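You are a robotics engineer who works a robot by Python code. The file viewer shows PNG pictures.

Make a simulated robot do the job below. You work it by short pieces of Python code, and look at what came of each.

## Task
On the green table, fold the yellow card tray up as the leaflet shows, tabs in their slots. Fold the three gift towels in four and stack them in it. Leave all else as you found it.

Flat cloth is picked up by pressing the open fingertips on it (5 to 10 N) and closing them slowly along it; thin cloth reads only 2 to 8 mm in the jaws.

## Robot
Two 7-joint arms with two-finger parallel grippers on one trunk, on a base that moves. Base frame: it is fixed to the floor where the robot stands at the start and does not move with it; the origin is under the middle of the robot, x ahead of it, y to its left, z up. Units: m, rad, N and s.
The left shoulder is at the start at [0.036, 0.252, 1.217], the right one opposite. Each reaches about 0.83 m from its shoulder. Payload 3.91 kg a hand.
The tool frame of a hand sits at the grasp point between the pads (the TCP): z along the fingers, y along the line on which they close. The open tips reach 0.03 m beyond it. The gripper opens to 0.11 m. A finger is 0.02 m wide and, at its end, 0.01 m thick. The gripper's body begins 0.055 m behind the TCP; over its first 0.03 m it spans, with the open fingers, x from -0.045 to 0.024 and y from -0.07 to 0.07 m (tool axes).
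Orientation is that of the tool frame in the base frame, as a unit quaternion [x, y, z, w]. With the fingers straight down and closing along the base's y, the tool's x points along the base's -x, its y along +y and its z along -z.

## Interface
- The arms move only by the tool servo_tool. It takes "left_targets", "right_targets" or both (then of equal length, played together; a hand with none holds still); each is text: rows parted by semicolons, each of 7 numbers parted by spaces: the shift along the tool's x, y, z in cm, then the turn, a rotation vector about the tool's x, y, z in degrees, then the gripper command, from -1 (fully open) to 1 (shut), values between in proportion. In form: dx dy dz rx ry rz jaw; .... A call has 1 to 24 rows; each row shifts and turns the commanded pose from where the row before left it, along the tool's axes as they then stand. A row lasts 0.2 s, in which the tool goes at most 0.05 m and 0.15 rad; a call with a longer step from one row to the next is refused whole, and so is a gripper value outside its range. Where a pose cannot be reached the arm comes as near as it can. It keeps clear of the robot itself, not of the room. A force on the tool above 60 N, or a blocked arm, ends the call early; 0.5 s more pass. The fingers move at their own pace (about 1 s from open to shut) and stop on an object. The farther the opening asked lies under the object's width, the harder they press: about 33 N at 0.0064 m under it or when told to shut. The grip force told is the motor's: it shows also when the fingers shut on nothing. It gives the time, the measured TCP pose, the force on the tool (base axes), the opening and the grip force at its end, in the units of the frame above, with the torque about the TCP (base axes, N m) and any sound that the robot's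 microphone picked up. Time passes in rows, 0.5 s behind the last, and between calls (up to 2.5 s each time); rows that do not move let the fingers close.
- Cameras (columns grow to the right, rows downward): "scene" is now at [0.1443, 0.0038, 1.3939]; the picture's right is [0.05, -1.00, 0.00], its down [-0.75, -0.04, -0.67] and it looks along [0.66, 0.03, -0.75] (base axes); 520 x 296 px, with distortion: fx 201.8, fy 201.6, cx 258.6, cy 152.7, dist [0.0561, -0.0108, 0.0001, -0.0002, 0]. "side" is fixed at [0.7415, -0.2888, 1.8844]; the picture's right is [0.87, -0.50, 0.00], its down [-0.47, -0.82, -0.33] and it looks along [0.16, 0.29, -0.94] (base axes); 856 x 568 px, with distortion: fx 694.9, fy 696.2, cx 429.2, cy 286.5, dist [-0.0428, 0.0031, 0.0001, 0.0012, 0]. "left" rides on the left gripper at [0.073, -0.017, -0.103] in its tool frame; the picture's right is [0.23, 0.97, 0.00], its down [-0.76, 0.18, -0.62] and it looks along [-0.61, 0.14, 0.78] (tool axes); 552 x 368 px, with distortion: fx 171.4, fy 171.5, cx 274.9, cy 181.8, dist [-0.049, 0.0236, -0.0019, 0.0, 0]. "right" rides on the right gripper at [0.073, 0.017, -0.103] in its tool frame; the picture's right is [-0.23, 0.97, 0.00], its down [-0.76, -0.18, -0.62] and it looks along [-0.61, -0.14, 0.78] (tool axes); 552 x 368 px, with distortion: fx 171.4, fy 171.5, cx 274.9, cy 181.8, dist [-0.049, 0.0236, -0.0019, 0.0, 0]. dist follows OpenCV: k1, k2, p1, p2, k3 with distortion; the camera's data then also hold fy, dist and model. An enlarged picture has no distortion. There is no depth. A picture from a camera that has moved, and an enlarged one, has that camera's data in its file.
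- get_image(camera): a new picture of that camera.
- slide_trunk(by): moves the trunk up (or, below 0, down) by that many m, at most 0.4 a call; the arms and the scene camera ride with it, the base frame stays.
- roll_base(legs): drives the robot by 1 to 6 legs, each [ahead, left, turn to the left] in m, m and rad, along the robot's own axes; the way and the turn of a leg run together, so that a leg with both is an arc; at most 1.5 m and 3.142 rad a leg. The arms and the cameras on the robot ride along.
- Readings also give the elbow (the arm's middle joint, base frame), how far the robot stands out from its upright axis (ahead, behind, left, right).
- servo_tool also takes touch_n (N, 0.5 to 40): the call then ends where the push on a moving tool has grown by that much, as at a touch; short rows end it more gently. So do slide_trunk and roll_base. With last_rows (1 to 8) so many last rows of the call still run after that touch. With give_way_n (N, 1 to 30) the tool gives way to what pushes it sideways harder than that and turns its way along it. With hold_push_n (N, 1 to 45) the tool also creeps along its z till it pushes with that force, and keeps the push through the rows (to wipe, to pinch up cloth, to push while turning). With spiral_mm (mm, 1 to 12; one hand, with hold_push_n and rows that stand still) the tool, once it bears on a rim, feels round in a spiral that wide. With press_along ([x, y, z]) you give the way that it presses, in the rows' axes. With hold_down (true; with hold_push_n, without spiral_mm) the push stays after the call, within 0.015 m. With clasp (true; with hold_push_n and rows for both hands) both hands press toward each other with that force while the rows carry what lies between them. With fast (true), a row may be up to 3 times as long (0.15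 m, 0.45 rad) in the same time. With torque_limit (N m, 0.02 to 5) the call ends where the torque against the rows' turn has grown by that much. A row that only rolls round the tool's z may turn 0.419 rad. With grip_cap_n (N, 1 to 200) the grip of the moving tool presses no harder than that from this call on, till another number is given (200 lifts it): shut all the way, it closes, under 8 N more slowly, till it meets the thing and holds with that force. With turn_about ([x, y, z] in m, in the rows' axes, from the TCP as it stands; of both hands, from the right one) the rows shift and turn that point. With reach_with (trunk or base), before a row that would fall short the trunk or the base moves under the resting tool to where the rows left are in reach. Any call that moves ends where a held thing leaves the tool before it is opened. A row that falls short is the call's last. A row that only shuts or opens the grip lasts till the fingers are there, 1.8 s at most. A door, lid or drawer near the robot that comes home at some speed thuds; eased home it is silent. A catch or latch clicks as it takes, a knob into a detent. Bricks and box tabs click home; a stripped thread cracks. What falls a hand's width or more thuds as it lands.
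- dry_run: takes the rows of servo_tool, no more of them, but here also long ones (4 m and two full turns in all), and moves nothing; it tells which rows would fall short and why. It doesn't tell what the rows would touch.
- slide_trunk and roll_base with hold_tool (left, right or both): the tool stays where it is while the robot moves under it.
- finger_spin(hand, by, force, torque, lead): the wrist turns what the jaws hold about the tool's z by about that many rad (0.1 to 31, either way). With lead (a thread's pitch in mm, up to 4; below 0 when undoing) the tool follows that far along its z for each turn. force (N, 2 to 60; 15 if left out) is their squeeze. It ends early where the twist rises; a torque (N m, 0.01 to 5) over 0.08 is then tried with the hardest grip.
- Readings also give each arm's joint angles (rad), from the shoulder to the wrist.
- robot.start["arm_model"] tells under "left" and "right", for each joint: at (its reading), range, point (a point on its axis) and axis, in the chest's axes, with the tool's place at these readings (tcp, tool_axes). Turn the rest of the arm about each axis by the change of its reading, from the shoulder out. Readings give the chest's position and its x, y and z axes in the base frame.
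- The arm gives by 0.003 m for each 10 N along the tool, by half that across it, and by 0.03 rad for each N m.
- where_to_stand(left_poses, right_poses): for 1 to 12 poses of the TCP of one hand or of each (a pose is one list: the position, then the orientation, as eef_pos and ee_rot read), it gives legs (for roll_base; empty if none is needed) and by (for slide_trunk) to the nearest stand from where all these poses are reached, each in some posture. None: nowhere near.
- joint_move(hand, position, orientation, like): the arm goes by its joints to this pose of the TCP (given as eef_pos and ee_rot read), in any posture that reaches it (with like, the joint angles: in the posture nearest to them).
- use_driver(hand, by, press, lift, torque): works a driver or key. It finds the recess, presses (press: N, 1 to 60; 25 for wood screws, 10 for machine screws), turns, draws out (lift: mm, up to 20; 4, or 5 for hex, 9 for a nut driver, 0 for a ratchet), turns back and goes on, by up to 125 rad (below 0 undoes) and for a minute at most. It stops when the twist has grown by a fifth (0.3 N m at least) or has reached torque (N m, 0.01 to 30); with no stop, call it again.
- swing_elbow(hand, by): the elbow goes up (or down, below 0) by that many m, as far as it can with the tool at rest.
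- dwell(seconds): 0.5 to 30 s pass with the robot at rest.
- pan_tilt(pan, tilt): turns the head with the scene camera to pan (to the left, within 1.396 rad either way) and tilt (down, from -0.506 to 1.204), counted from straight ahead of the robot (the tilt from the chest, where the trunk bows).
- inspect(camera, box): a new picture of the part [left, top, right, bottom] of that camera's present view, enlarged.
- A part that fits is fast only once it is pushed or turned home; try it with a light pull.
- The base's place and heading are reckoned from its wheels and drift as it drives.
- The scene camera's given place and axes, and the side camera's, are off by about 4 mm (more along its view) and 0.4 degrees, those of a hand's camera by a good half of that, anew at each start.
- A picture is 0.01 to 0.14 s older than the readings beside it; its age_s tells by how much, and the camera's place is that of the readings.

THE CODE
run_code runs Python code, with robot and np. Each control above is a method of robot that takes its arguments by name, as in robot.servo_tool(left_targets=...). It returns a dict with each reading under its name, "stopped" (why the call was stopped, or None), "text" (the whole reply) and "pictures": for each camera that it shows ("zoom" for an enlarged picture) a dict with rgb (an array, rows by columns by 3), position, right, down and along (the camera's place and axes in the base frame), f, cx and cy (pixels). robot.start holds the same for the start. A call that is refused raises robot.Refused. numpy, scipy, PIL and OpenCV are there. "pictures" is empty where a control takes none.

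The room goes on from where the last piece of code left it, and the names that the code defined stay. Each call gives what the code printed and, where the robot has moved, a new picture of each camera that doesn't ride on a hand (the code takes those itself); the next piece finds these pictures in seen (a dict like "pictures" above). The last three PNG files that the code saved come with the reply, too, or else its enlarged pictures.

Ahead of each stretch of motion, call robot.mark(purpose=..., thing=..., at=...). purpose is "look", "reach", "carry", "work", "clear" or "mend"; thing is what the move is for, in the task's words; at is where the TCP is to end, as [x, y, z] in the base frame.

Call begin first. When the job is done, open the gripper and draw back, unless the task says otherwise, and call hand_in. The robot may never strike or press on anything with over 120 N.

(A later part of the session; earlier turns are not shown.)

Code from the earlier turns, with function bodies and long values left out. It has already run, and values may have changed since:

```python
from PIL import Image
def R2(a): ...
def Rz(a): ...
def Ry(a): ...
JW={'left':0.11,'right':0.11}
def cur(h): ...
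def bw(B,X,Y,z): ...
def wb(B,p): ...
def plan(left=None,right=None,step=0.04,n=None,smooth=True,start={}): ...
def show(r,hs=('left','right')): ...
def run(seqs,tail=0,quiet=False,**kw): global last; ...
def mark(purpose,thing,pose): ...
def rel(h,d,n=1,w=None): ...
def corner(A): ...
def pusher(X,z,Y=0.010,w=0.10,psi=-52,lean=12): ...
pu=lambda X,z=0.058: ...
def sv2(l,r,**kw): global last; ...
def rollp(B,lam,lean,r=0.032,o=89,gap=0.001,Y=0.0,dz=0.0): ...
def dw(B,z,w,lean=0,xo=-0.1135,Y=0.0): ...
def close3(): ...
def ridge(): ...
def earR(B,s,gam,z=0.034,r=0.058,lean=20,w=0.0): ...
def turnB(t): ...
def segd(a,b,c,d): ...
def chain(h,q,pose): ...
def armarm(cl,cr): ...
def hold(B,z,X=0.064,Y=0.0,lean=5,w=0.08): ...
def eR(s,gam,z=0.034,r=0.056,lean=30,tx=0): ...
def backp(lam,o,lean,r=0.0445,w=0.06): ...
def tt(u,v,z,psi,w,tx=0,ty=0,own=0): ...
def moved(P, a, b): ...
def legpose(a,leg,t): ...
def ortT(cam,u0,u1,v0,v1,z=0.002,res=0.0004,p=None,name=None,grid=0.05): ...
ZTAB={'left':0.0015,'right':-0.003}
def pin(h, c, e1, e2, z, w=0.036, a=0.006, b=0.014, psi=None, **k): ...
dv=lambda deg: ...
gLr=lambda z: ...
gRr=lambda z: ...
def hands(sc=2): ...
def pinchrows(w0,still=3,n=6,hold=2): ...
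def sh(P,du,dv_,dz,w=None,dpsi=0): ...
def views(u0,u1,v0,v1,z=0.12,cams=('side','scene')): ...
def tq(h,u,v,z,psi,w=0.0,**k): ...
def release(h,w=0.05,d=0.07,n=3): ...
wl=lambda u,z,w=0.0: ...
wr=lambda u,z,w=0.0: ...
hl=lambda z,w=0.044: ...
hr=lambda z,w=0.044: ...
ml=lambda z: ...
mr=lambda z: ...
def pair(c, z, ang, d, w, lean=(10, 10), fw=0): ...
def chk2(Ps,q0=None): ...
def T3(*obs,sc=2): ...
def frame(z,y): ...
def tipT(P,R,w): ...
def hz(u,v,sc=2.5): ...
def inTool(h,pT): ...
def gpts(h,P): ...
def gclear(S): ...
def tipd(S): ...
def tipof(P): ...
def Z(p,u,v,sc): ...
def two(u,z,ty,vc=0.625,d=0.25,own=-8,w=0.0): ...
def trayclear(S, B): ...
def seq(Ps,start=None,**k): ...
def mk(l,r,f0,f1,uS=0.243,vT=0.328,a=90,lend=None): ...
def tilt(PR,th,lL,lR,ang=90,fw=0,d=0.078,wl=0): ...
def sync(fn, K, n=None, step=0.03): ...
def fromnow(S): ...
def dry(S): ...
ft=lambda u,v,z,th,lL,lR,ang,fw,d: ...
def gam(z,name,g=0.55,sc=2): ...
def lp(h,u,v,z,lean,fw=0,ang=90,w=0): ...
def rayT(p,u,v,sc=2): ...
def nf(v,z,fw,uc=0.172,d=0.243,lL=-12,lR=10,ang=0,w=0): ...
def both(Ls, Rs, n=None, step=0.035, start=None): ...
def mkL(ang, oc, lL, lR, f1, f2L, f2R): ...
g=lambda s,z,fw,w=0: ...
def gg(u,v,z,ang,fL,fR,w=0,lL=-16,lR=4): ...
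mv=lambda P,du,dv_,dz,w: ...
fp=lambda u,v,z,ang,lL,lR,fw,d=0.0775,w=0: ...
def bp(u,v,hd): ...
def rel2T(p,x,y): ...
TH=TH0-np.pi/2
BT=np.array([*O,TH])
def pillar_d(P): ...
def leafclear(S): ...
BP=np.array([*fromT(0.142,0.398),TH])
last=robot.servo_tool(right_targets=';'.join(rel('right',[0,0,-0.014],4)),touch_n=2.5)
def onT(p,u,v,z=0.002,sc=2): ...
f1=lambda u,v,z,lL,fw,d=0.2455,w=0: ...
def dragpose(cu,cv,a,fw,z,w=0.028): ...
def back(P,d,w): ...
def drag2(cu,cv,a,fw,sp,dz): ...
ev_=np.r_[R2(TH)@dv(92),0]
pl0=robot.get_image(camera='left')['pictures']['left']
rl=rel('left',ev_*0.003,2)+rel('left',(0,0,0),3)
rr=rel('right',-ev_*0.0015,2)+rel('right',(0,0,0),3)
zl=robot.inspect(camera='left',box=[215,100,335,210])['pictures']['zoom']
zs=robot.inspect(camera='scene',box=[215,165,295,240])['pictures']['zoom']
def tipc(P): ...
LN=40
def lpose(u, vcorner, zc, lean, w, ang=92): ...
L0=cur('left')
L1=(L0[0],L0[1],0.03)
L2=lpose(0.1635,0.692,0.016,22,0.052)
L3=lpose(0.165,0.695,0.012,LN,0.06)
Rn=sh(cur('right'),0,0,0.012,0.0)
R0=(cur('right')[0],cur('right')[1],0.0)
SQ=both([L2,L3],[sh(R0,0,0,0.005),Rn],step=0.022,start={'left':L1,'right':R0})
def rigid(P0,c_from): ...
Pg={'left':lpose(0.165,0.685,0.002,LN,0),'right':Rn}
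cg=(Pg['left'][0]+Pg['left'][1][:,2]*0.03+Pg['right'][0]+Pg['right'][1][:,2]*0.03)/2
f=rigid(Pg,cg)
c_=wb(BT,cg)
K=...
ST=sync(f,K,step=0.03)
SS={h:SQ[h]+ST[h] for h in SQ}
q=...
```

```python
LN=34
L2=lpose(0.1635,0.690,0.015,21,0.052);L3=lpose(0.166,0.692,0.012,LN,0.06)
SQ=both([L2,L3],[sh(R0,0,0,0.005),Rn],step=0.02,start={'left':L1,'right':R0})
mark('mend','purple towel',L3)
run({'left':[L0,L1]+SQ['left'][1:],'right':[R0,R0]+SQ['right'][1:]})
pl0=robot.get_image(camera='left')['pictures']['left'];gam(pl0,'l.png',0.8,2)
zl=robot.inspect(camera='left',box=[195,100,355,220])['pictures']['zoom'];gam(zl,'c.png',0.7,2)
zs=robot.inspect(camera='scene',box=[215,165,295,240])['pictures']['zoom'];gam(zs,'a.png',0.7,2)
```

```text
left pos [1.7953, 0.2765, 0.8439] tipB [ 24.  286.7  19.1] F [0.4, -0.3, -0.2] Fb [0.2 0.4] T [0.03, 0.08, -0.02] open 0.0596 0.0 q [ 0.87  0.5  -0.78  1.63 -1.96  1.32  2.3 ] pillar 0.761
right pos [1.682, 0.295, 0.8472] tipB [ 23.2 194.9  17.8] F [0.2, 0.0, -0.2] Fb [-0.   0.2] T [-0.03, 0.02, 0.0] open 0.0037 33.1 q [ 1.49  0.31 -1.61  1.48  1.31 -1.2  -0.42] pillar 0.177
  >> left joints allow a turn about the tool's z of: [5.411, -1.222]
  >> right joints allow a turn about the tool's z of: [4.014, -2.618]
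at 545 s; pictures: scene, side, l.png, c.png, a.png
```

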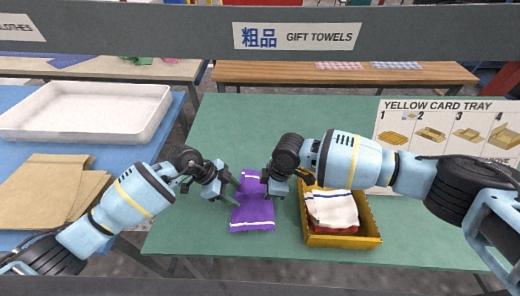

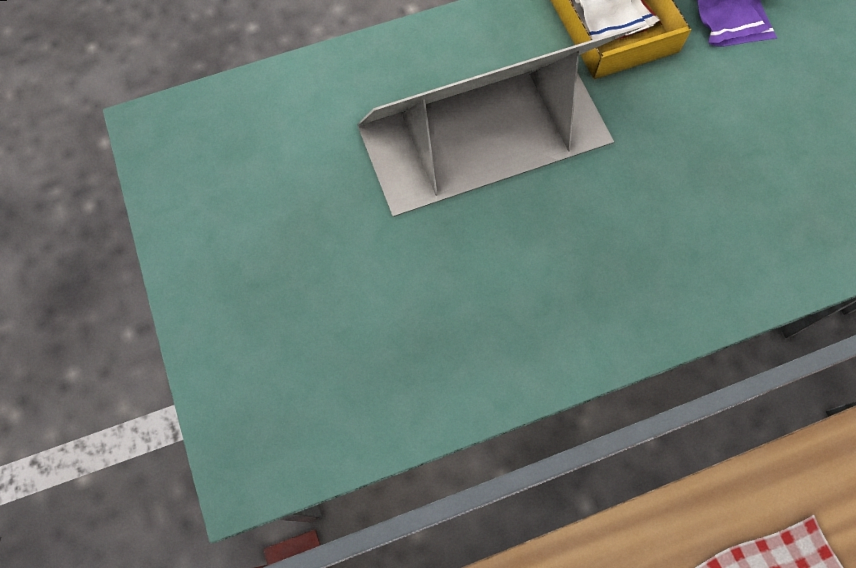

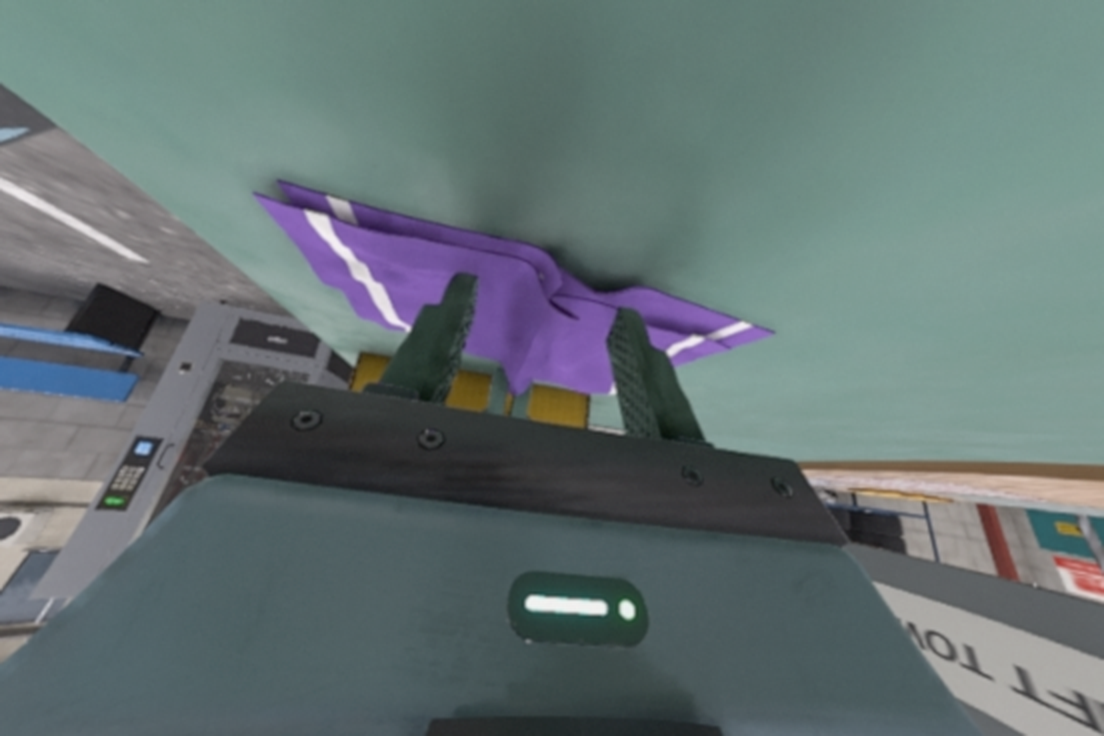

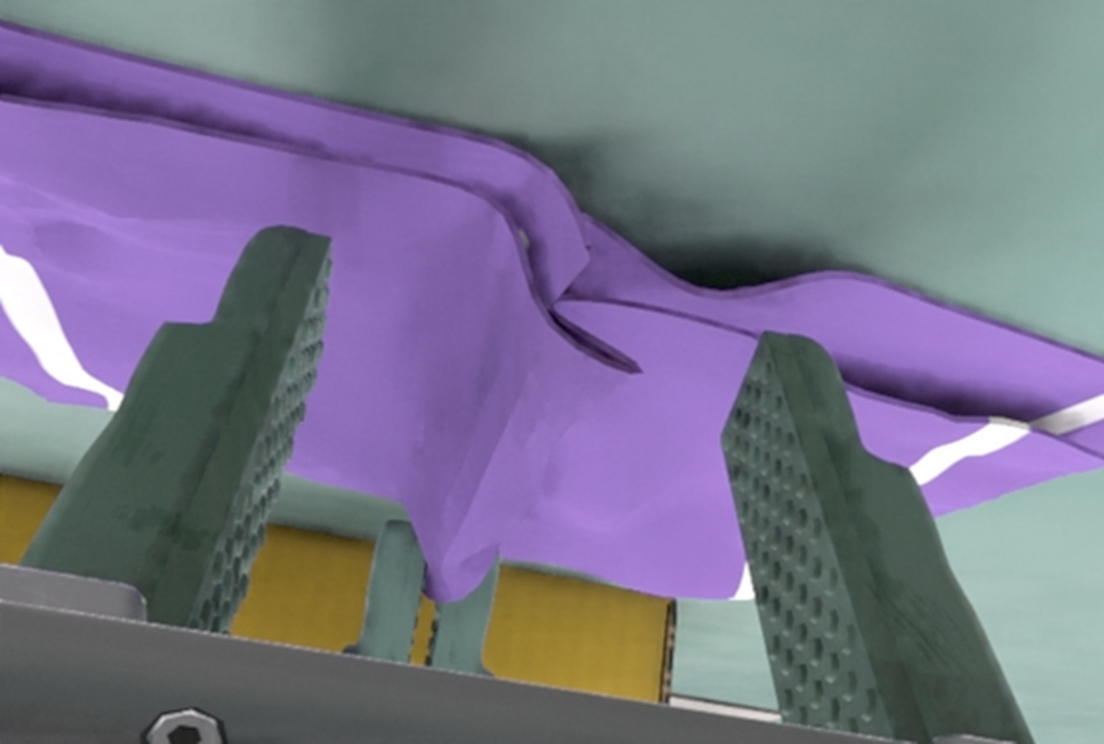

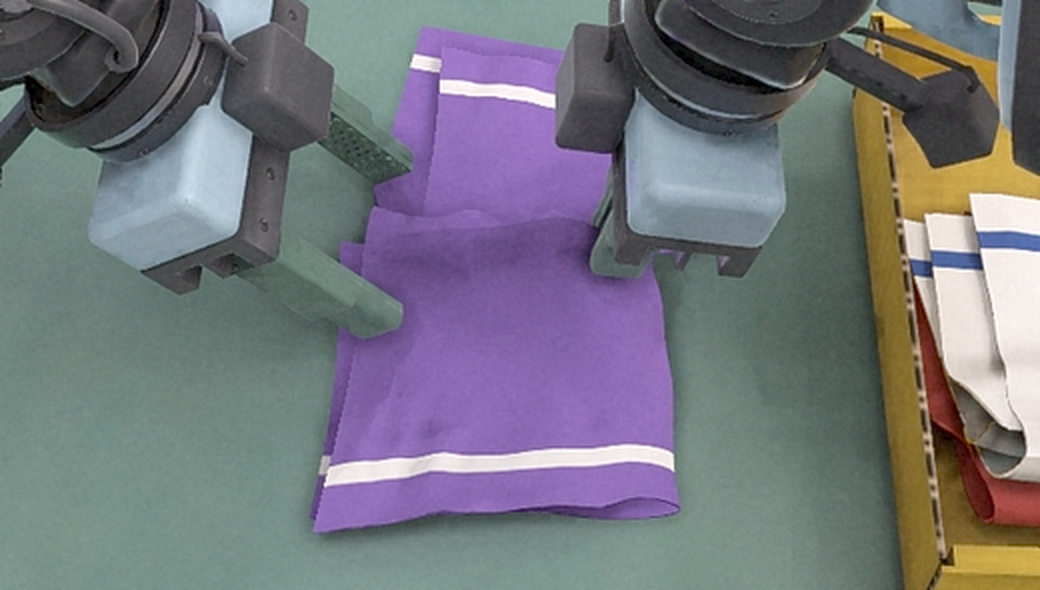

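```python
a=ortT('scene',0.03,0.31,0.55,0.75,z=0.008,res=0.0003,name='a.png',grid=0.02)
b=ortT('left',0.03,0.31,0.55,0.75,z=0.008,res=0.0003,name='b.png',grid=0.02)
for nm in('a.png','b.png'):
    im=np.array(Image.open(nm));Image.fromarray((255*(im/255.)**0.7).astype(np.uint8)).save(nm)
for z in(0.004,0.01,0.016):
    print(z,'far top edge L',onT(zl,760,338,z),onT(zl,900,400,z),'S',onT(zs,428,180,z),onT(zs,433,130,z),'near top edge L',onT(zl,300,152,z),'S',onT(zs,352,335,z))
print('apex edge',T3((zl,640,371),(zs,372,209)))
```

```text
0.004 far top edge L [0.2016 0.6737 0.004 ] [0.2327 0.6637 0.004 ] S [0.2056 0.6742 0.004 ] [0.231  0.6744 0.004 ] near top edge L [0.1267 0.6938 0.004 ] S [0.1329 0.6977 0.004 ]
0.01 far top edge L [0.1974 0.6842 0.01  ] [0.2263 0.6749 0.01  ] S [0.2019 0.6735 0.01  ] [0.2271 0.6737 0.01  ] near top edge L [0.1279 0.7028 0.01  ] S [0.1299 0.6967 0.01  ]
0.016 far top edge L [0.1932 0.6947 0.016 ] [0.2199 0.6862 0.016 ] S [0.1981 0.6728 0.016 ] [0.2231 0.673  0.016 ] near top edge L [0.1292 0.7119 0.016 ] S [0.1269 0.6958 0.016 ]
apex edge (array([0.1774, 0.6933, 0.0247]), [0.0006, 0.0006])
at 545 s; pictures: a.png, b.png
```

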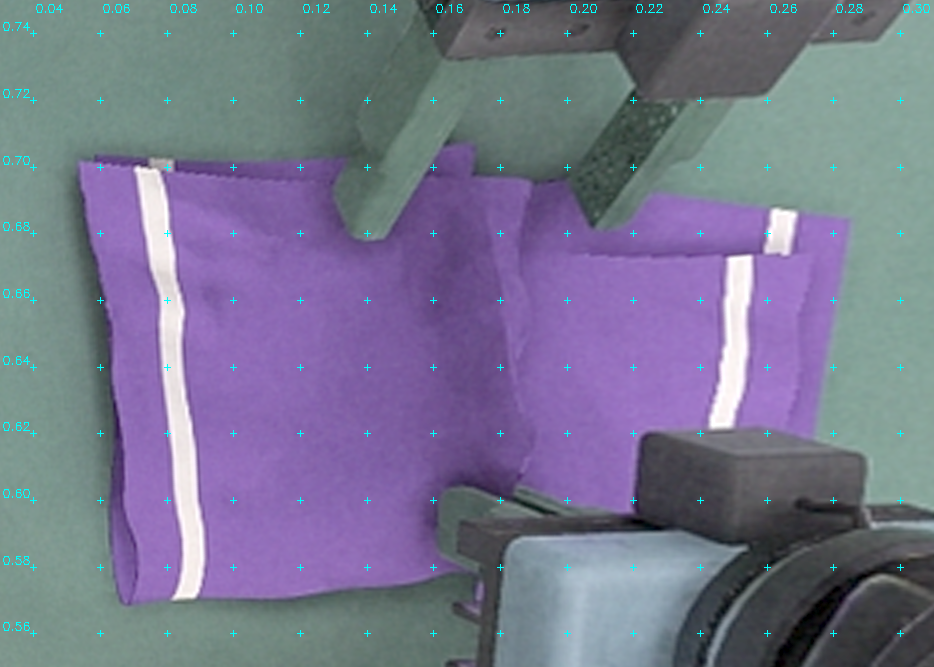

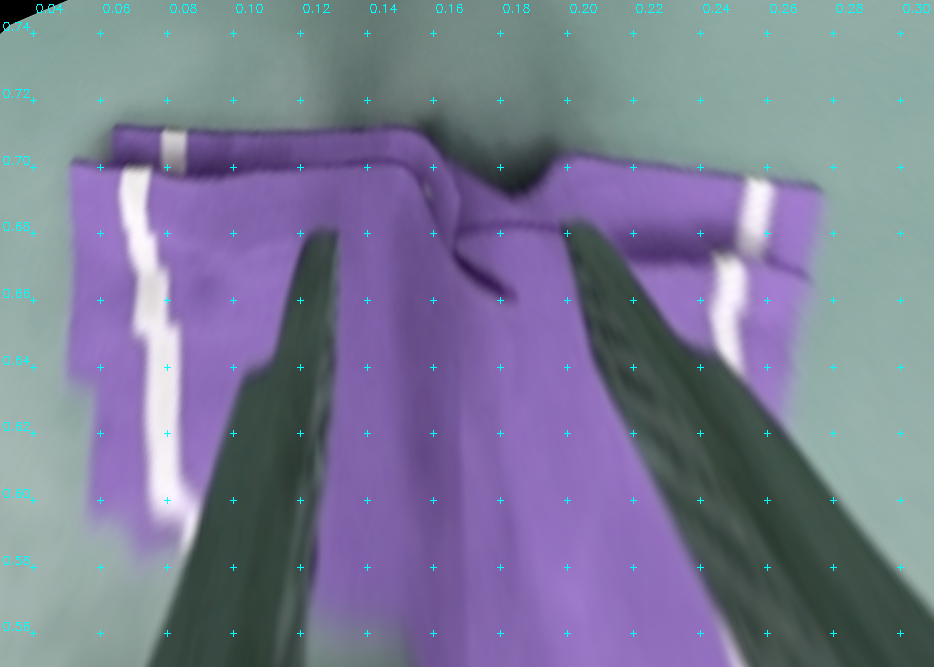

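```python
def lpose2(u,v,zc,lean,w,ang):
    e=dv(ang)*0.01*np.cos(np.radians(lean))
    return lp('left',u-e[0],v-e[1],zc+ZTAB['left']+0.01*np.sin(np.radians(lean)),lean,0,ang,w)
L4=lpose2(0.1690,0.6785,0.0115,34,0.06,74)
S=plan(left=[L4],n=3);print(tipc(L4));ok=dry(S);gclear(S)
if ok:
    mark('mend','purple towel',L4)
    run(S,quiet=True)
    zl=robot.inspect(camera='left',box=[195,100,355,220])['pictures']['zoom'];gam(zl,'c.png',0.7,2)
    zs=robot.inspect(camera='scene',box=[215,165,295,240])['pictures']['zoom'];gam(zs,'a.png',0.7,2)
    show(last)
```

```text
[0.1667 0.6705 0.0186]
every row is in reach
hand-hand min 0.040 at 3; lowest body 0.063
left pos [1.7788, 0.2735, 0.8438] tipB [ 24.4 271.5  19. ] F [0.8, -1.0, -0.2] Fb [0.9 1. ] T [0.1, 0.12, -0.04] open 0.0596 0.0 q [ 0.98  0.41 -0.84  1.45 -1.84  1.44  1.97] pillar 0.725
right pos [1.6821, 0.2949, 0.847] tipB [ 23.3 195.   17.6] F [0.1, 0.2, 0.1] Fb [-0.2  0.1] T [-0.05, 0.03, -0.01] open 0.0037 33.2 q [ 1.49  0.31 -1.61  1.48  1.31 -1.2  -0.42] pillar 0.176
  >> left joints allow a turn about the tool's z of: [4.887, -1.047]
at 546 s; pictures: scene, side, c.png, a.png
```

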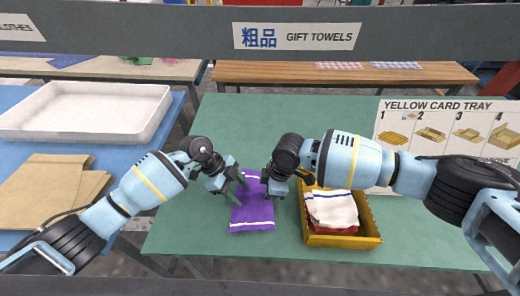

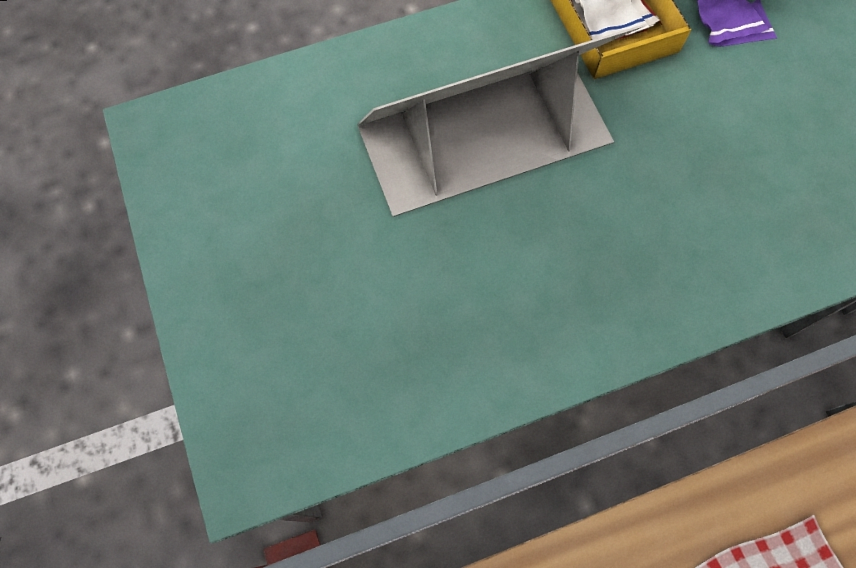

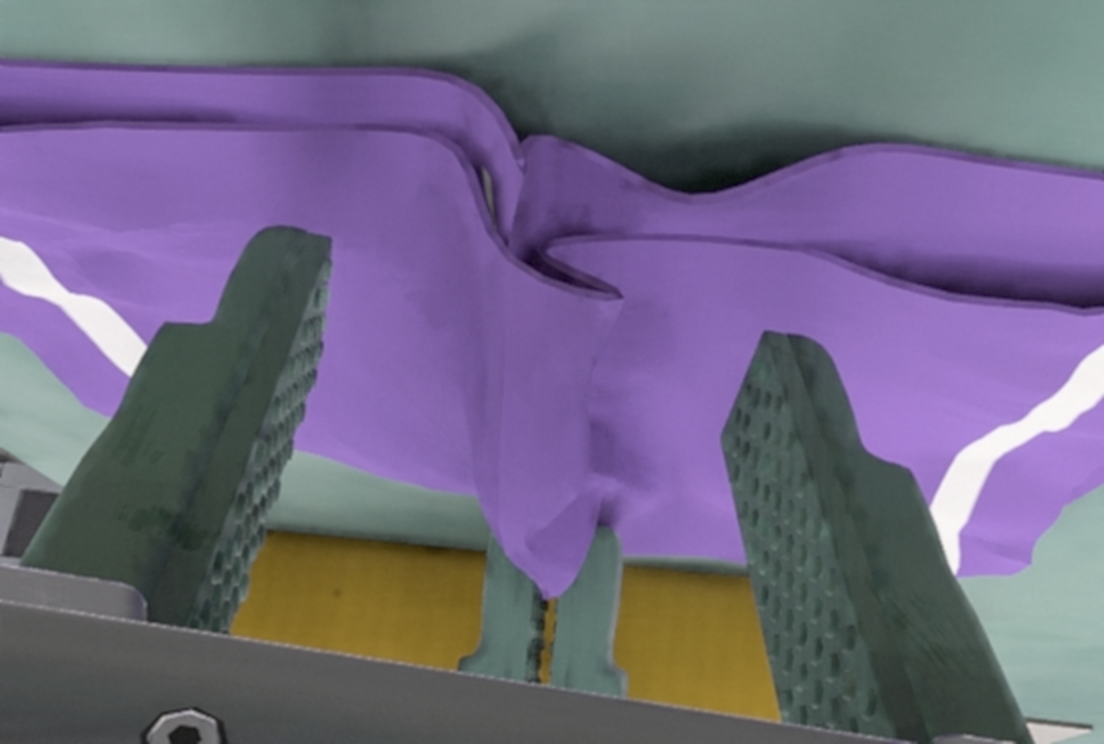

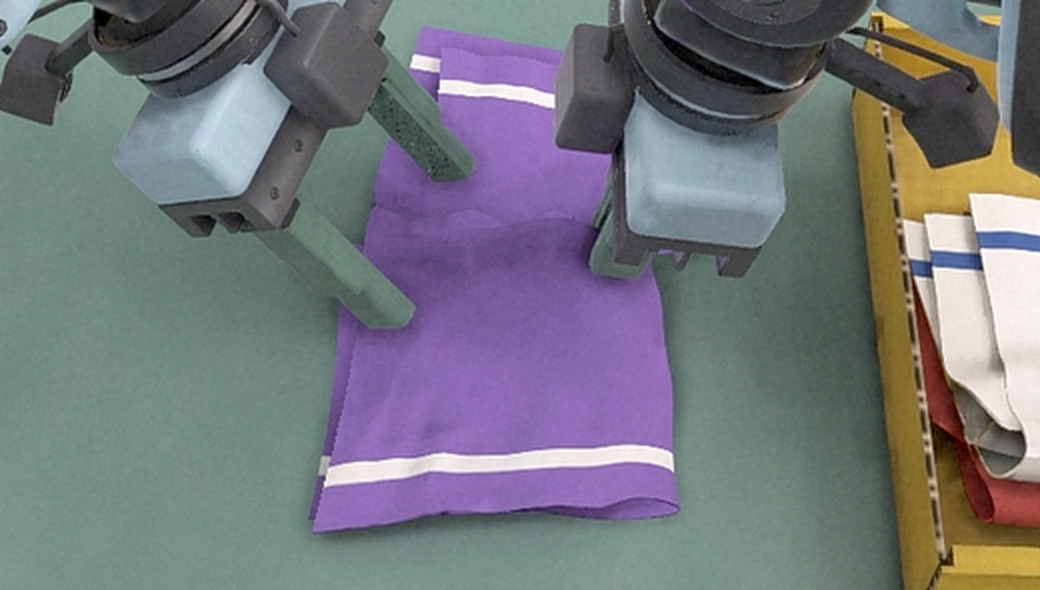

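```python
mark('mend','purple towel',L4)
last=robot.servo_tool(left_targets=';'.join(pinchrows(0.06,6,9,3)),hold_push_n=6);JW['left']=0;show(last)
gam(robot.get_image(camera='left')['pictures']['left'],'l.png',0.8,2)
zl=robot.inspect(camera='left',box=[195,100,355,220])['pictures']['zoom'];gam(zl,'c.png',0.7,2)
zs=robot.inspect(camera='scene',box=[215,165,295,240])['pictures']['zoom'];gam(zs,'a.png',0.7,2)
print(tipc(cur('left')),tipc(cur('right')))
```

```text
left pos [1.7708, 0.2772, 0.8338] tipB [ 22. 263.   9.] F [0.5, 0.3, 6.7] Fb [-0.4  0.4] T [0.11, 0.12, -0.04] open 0.0049 9.6 q [ 0.98  0.39 -0.85  1.43 -1.85  1.42  1.96] pillar 0.719
right pos [1.6821, 0.2954, 0.8475] tipB [ 22.9 194.9  18.1] F [0.2, 0.2, -0.1] Fb [-0.2  0.2] T [-0.04, 0.04, 0.0] open 0.0037 33.2 q [ 1.49  0.31 -1.61  1.48  1.31 -1.2  -0.42] pillar 0.177
  >> left_mean force: [0.71, -0.13, 5.7]
  >> right_mean force: [0.07, 0.32, 0.05]
  >> left joints allow a turn about the tool's z of: [4.887, -1.047]
[0.164 0.661 0.009] [0.1649 0.5929 0.0181]
at 557 s; pictures: scene, side, l.png, c.png, a.png
```

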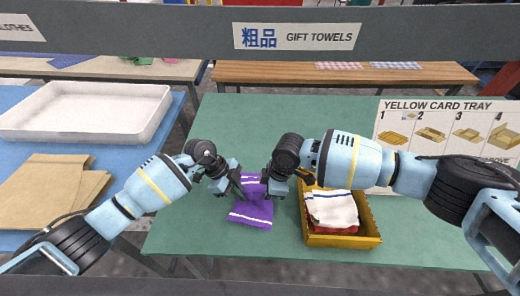

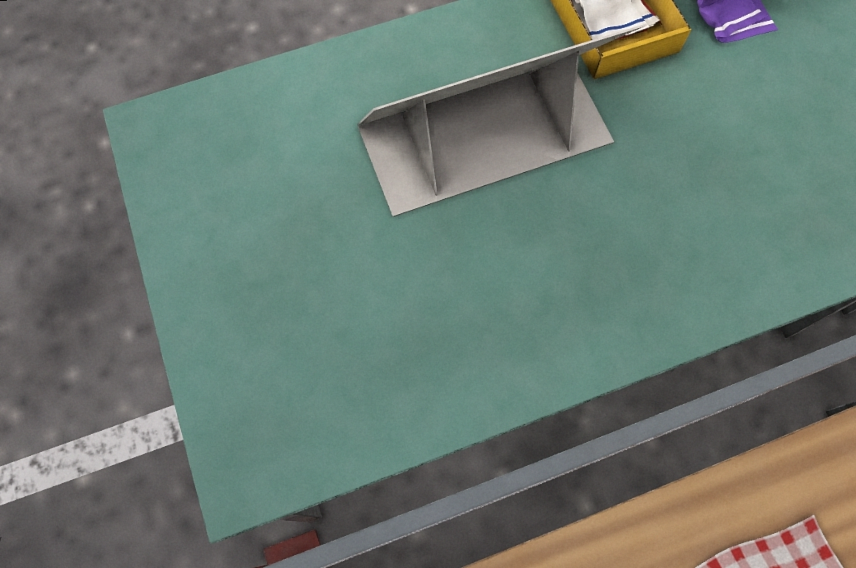

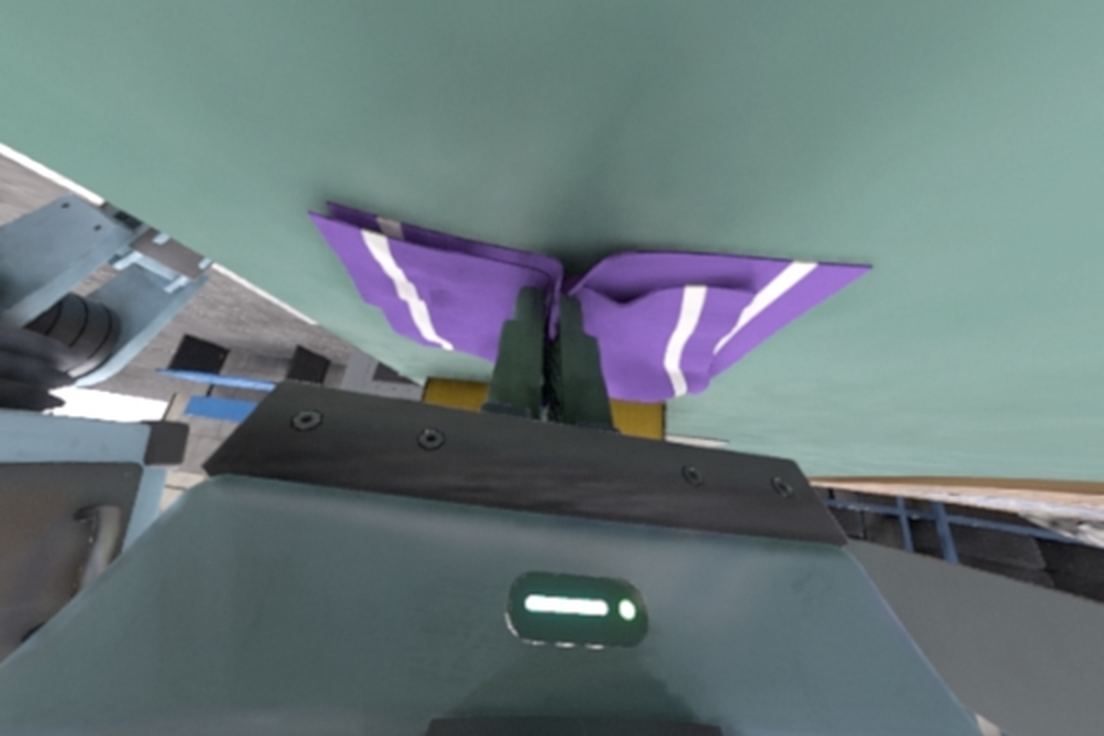

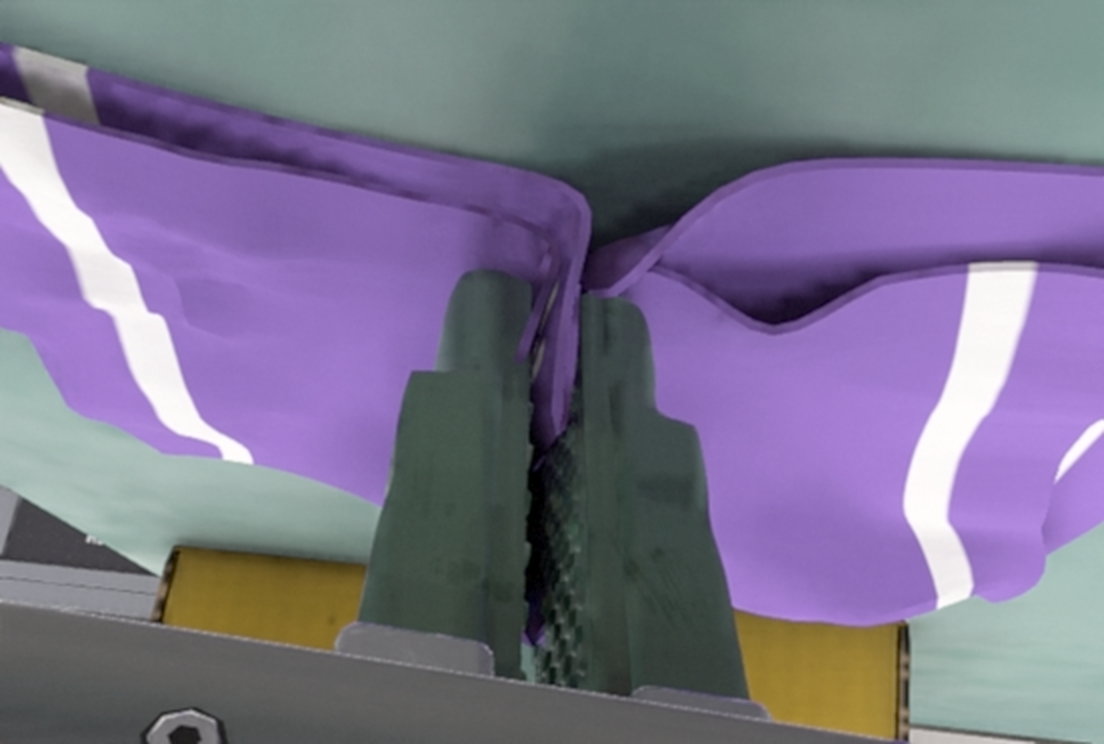

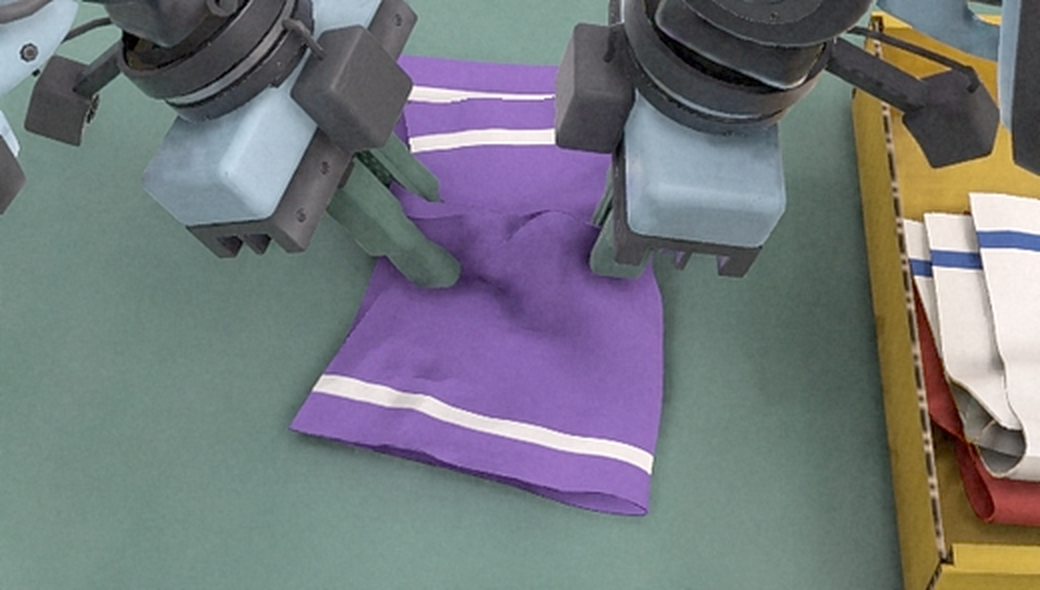

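```python
pl0=robot.get_image(camera='left')['pictures']['left'];pr0=robot.get_image(camera='right')['pictures']['right']
gam(pr0,'r.png',1.0,2)
zd=robot.inspect(camera='side',box=[676,0,806,80])['pictures']['zoom'];gam(zd,'b.png',0.8,1)
for nm,x,y,z in(('near top',309,213,0.004),('near bottom',327,202,0.002),('far bottom',872,267,0.002),('far top',755,293,0.005)): print(nm,onT(pl0,x,y,z))
a=ortT('scene',0.03,0.31,0.55,0.75,z=0.004,res=0.0003,name='a.png',grid=0.02)
```

```text
near top [0.0836 0.7113 0.004 ]
near bottom [0.0922 0.7144 0.002 ]
far bottom [0.2701 0.6955 0.002 ]
far top [0.241  0.6804 0.005 ]
at 557 s; pictures: r.png, b.png, a.png
```

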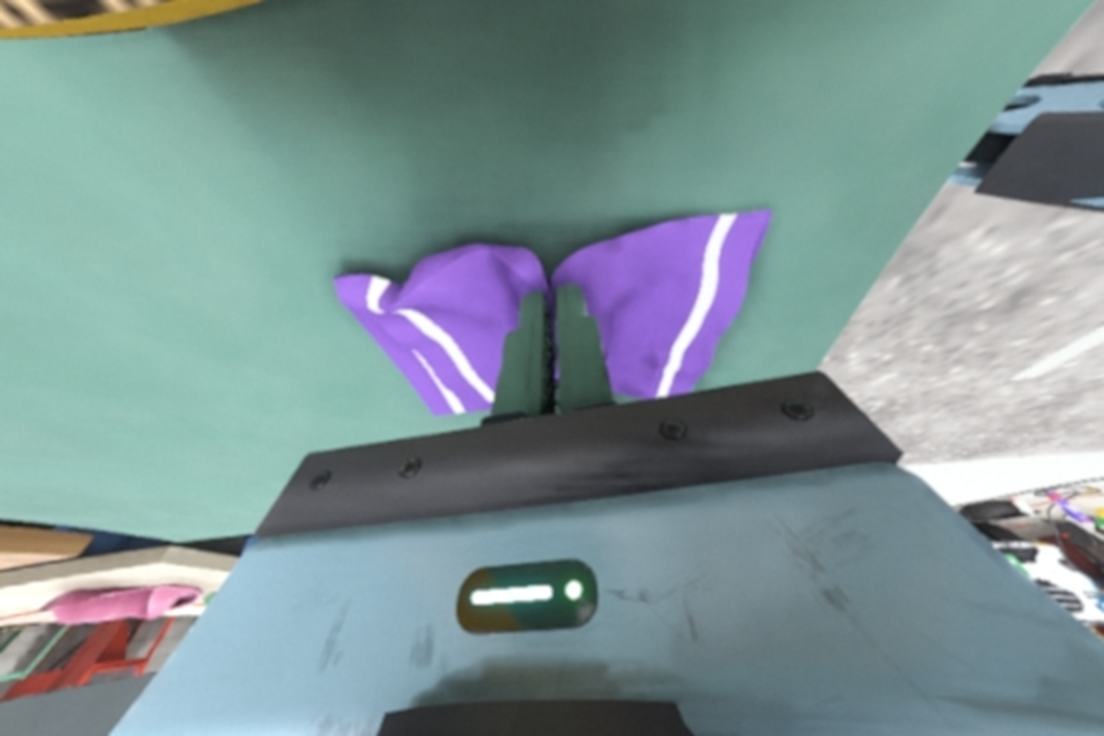

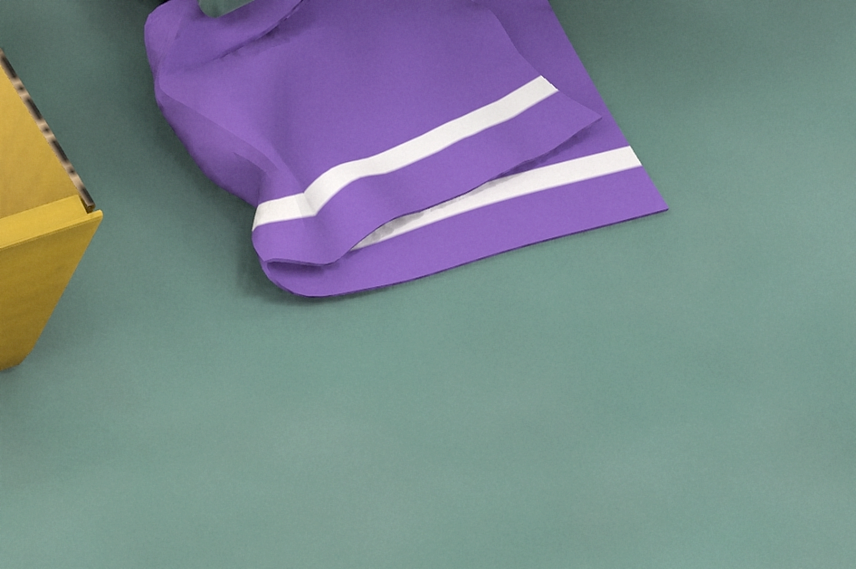

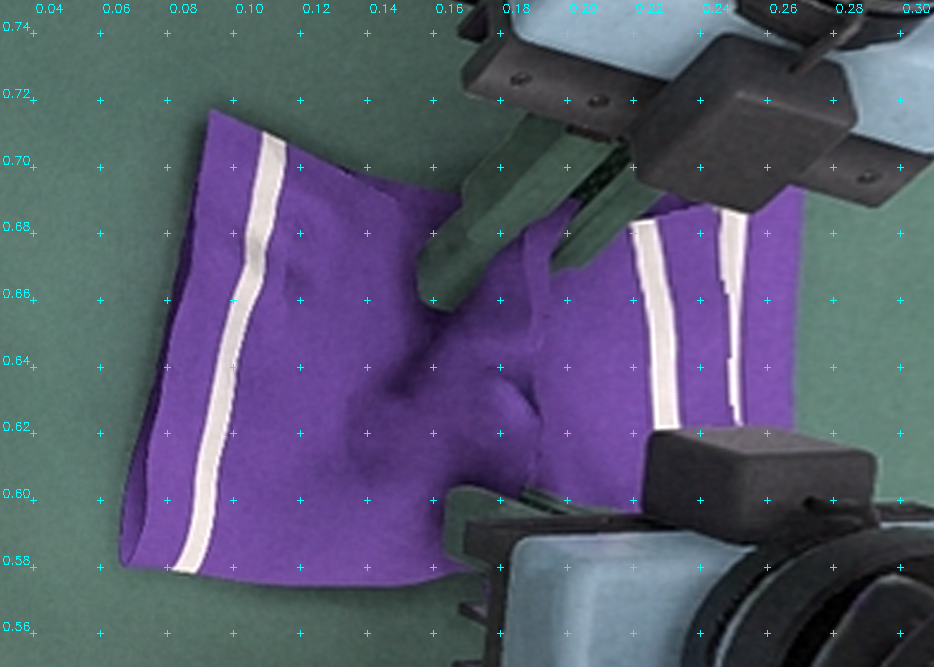

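```python
R0=(cur('right')[0],cur('right')[1],0.0)
Pg={'left':lp('left',0.1622,0.668,0.009,34,0,92,0),'right':R0};cg=(Pg['left'][0]+Pg['left'][1][:,2]*0.03+Pg['right'][0]+Pg['right'][1][:,2]*0.03)/2
f=rigid(Pg,cg);c_=wb(BT,cg);print(c_)
A=f(c_[0],c_[1],0.04,2,0);Bq=f(c_[0]+0.002,c_[1],0.092,2,0)
A['left']=lp('left',0.1632,0.6645,0.0355,34,0,83,0)
S=both([A['left'],Bq['left']],[A['right'],Bq['right']],n=6)
S={h:[(p[0],p[1],0.0) for p in S[h]] for h in S}
mark('work','purple towel',Bq['left'])
run(S)
pl0=robot.get_image(camera='left')['pictures']['left'];gam(pl0,'l.png',0.8,2)
pr0=robot.get_image(camera='right')['pictures']['right'];gam(pr0,'r.png',1.0,2)
zs=robot.inspect(camera='scene',box=[205,150,305,240])['pictures']['zoom'];gam(zs,'a.png',0.7,2)
```

```text
[0.1635 0.6305 0.0136]
left pos [1.7787, 0.2819, 0.9084] tipB [ 21.4 269.5  83.5] F [-0.4, -0.1, -0.2] Fb [ 0.2 -0.4] T [0.03, 0.11, -0.06] open 0.0048 10.5 q [ 0.96  0.49 -0.77  1.75 -1.94  1.42  2.45] pillar 0.752
right pos [1.682, 0.2927, 0.9262] tipB [ 25.5 195.3  96.9] F [0.6, -0.2, -0.1] Fb [0.1 0.6] T [-0.02, -0.04, 0.01] open 0.0037 32.8 q [ 1.61  0.34 -1.55  1.59  1.4  -1.32 -0.37] pillar 0.180
  >> left joints allow a turn about the tool's z of: [5.411, -1.047]
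  >> right joints allow a turn about the tool's z of: [3.84, -2.618]
at 559 s; pictures: scene, side, l.png, r.png, a.png
```

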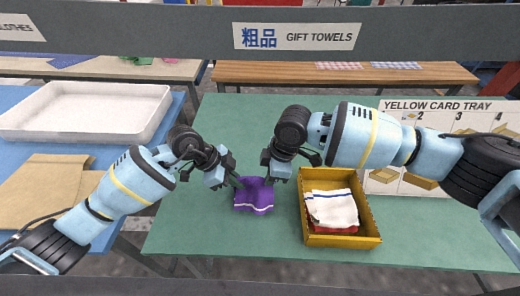

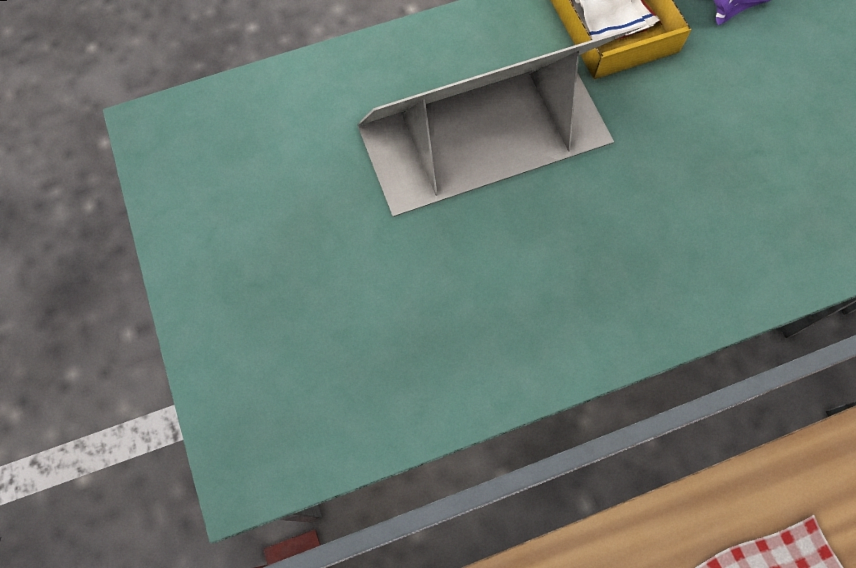

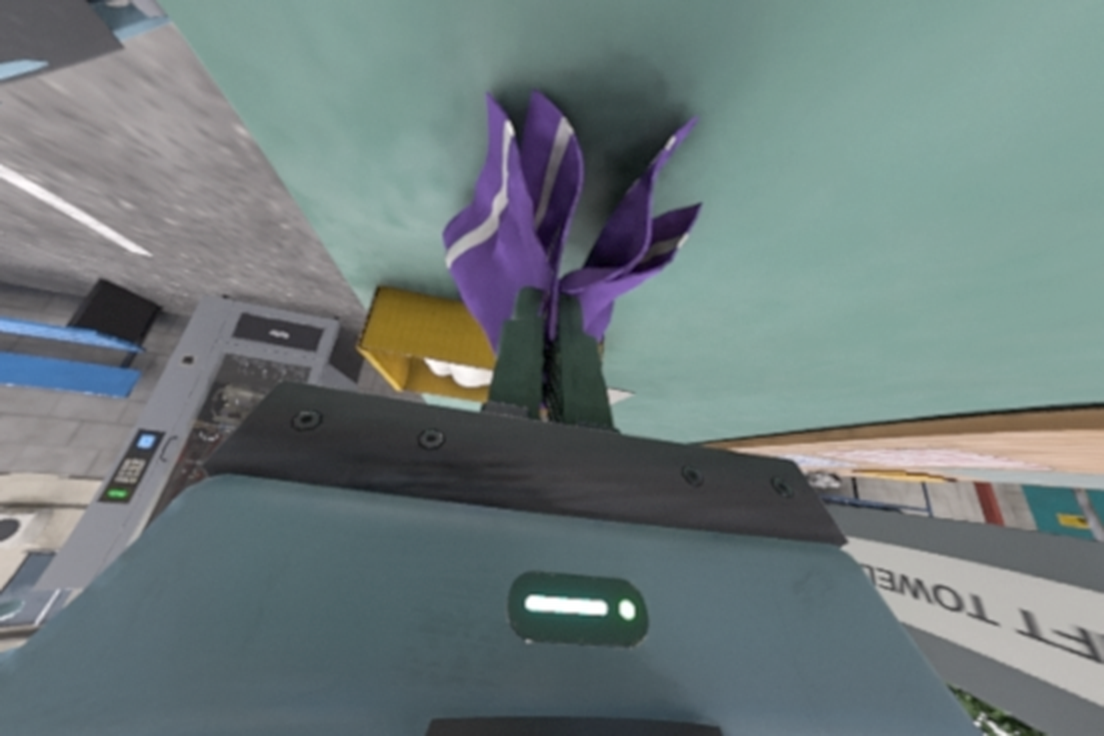

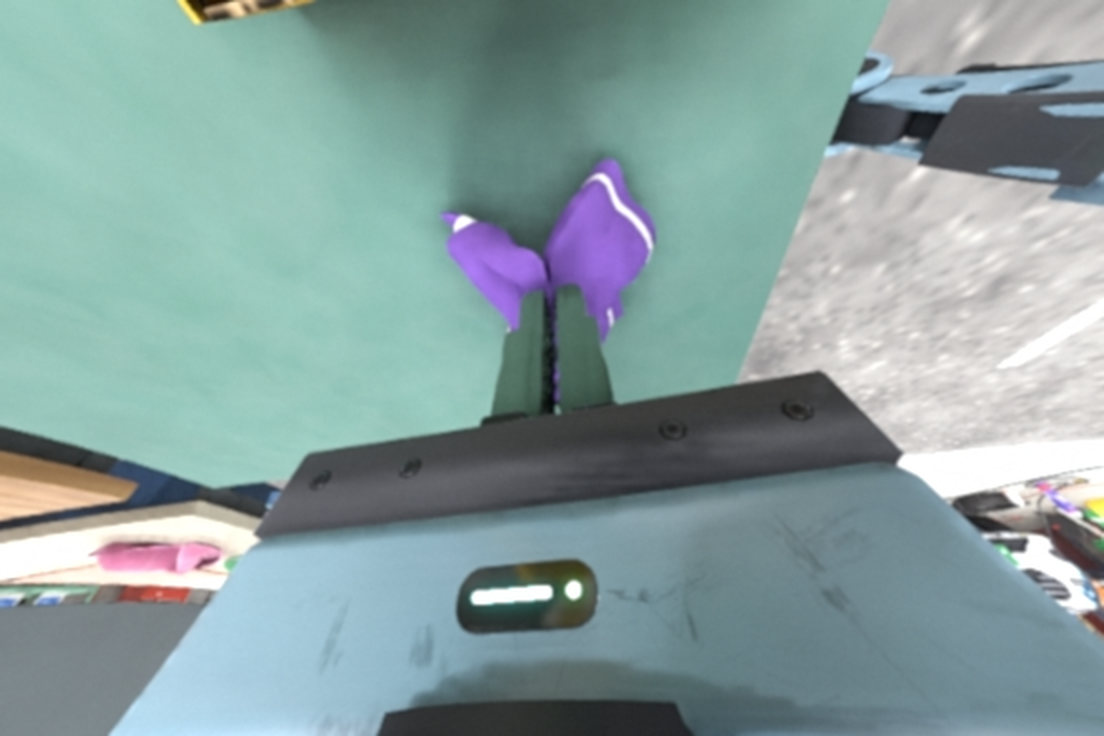

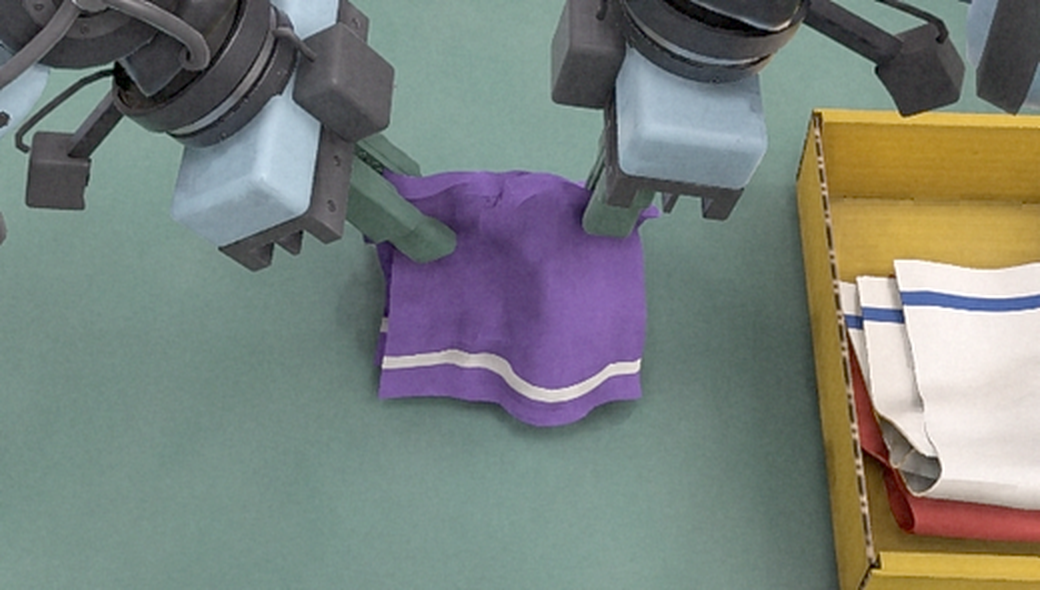

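```python
Pg2={'left':lp('left',0.1621,0.6715,0.008,29,0,92,0),'right':R0}
f2=rigid(Pg2,cg)
K=[(c_[0]+0.002,c_[1],0.092,2,0),(0.177,0.625,0.135,1.5,-3),(0.22,0.555,0.18,0.5,-11),(0.265,0.455,0.183,0,-22),(0.293,0.402,0.165,0,-29),(0.30,0.398,0.138,0,-32),(0.272,0.397,0.122,0,-31),(0.225,0.395,0.108,0,-29),(0.20,0.394,0.10,0,-29)]
K3=[K[-1],(0.17,0.393,0.088,0,-28),(0.14,0.392,0.072,0,-28),(0.114,0.392,0.057,0,-27)]
ST=fromnow(sync(f2,K,step=0.02));S3=sync(f2,K3,step=0.014)
ST={h:[(p[0],p[1],0.0) for p in ST[h]] for h in ST}
SS={h:ST[h]+S3[h][1:] for h in ST};print(len(ST['left']),len(S3['left']));dry(SS);gclear(SS);trayclear(SS,BP);leafclear(SS)
q={h:np.array(last[h+'_joint angles']) for h in SS}
for i in list(range(0,len(SS['left']),3))+[-1]:
    q=chk2([{h:SS[h][i] for h in SS}],q);print('     elbow',wb(BT,chain('left',q['left'],SS['left'][i])[2][1]).round(3),tipc(SS['right'][i]))
```

```text
24 8
every row is in reach
hand-hand min 0.054 at 2; lowest body 0.076
tray clearance 0.010 ('left', 30, array([-0.116,  0.097,  0.076]))
leaflet clearance 0.034
err 0.0000 0.0000 ext 0.457 0.492 armarm 0.153 pillar 0.158 [ 0.95  0.49 -0.77  1.75 -1.94  1.42  2.45] [ 1.61  0.34 -1.55  1.59  1.41 -1.32 -0.37]
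     elbow [-0.062  0.992  0.192] [0.1675 0.5933 0.0969]
err 0.0001 0.0000 ext 0.450 0.478 armarm 0.149 pillar 0.171 [ 1.1   0.45 -0.79  1.78 -1.98  1.55  2.54] [ 1.69  0.38 -1.51  1.65  1.41 -1.36 -0.34]
     elbow [-0.028  0.979  0.22 ] [0.1835 0.5816 0.1505]
err 0.0000 0.0000 ext 0.468 0.468 armarm 0.149 pillar 0.174 [ 1.2   0.33 -0.83  1.7  -2.05  1.54  2.55] [ 1.74  0.5  -1.48  1.7   1.4  -1.36 -0.4 ]
     elbow [-0.     0.942  0.236] [0.2089 0.5381 0.1798]
err 0.0000 0.0000 ext 0.494 0.459 armarm 0.149 pillar 0.165 [ 1.26  0.21 -0.89  1.58 -2.16  1.46  2.53] [ 1.74  0.63 -1.48  1.74  1.35 -1.31 -0.48]
     elbow [0.016 0.899 0.246] [0.2342 0.4855 0.1861]
err 0.0000 0.0000 ext 0.522 0.453 armarm 0.149 pillar 0.149 [ 1.31  0.08 -0.95  1.43 -2.27  1.36  2.51] [ 1.73  0.76 -1.47  1.77  1.28 -1.23 -0.57]
     elbow [0.026 0.855 0.257] [0.257  0.431  0.1872]
err 0.0001 0.0000 ext 0.556 0.458 armarm 0.149 pillar 0.120 [ 1.34 -0.06 -1.    1.24 -2.38  1.22  2.48] [ 1.69  0.86 -1.47  1.75  1.22 -1.1  -0.69]
     elbow [0.028 0.808 0.268] [0.2817 0.3784 0.1791]
err 0.0001 0.0000 ext 0.571 0.459 armarm 0.149 pillar 0.068 [ 1.28 -0.1  -1.06  1.14 -2.5   1.05  2.47] [ 1.59  0.9  -1.5   1.74  1.07 -0.94 -0.67]
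     elbow [0.016 0.794 0.251] [0.2912 0.36   0.1347]
err 0.0001 0.0000 ext 0.537 0.417 armarm 0.149 pillar 0.091 [ 1.19 -0.05 -1.1   1.35 -2.57  1.14  2.6 ] [ 1.55  1.   -1.53  1.92  1.01 -0.96 -0.56]
     elbow [0.    0.81  0.222] [0.2352 0.358  0.1155]
err 0.0000 0.0000 ext 0.507 0.377 armarm 0.149 pillar 0.129 [ 1.1  -0.02 -1.15  1.51 -2.65  1.2   2.7 ] [ 1.49  1.08 -1.55  2.08  0.91 -0.97 -0.46]
     elbow [-0.017  0.821  0.199] [0.1848 0.356  0.0993]
err 0.0000 0.0000 ext 0.488 0.350 armarm 0.149 pillar 0.162 [ 1.04  0.   -1.2   1.6  -2.72  1.22  2.77] [ 1.43  1.14 -1.58  2.18  0.8  -0.96 -0.38]
     elbow [-0.033  0.827  0.181] [0.1478 0.3546 0.0816]
err 0.0000 0.0000 ext 0.474 0.330 armarm 0.149 pillar 0.194 [ 0.97  0.02 -1.24  1.67 -2.79  1.24  2.82] [ 1.36  1.18 -1.61  2.25  0.7  -0.95 -0.31]
     elbow [-0.051  0.832  0.164] [0.1119 0.3544 0.0611]
err 0.0000 0.0000 ext 0.474 0.330 armarm 0.149 pillar 0.194 [ 0.97  0.02 -1.24  1.67 -2.79  1.24  2.82] [ 1.36  1.18 -1.61  2.25  0.7  -0.95 -0.31]
     elbow [-0.051  0.832  0.164] [0.1119 0.3544 0.0611]
at 559 s; pictures: scene, side
```

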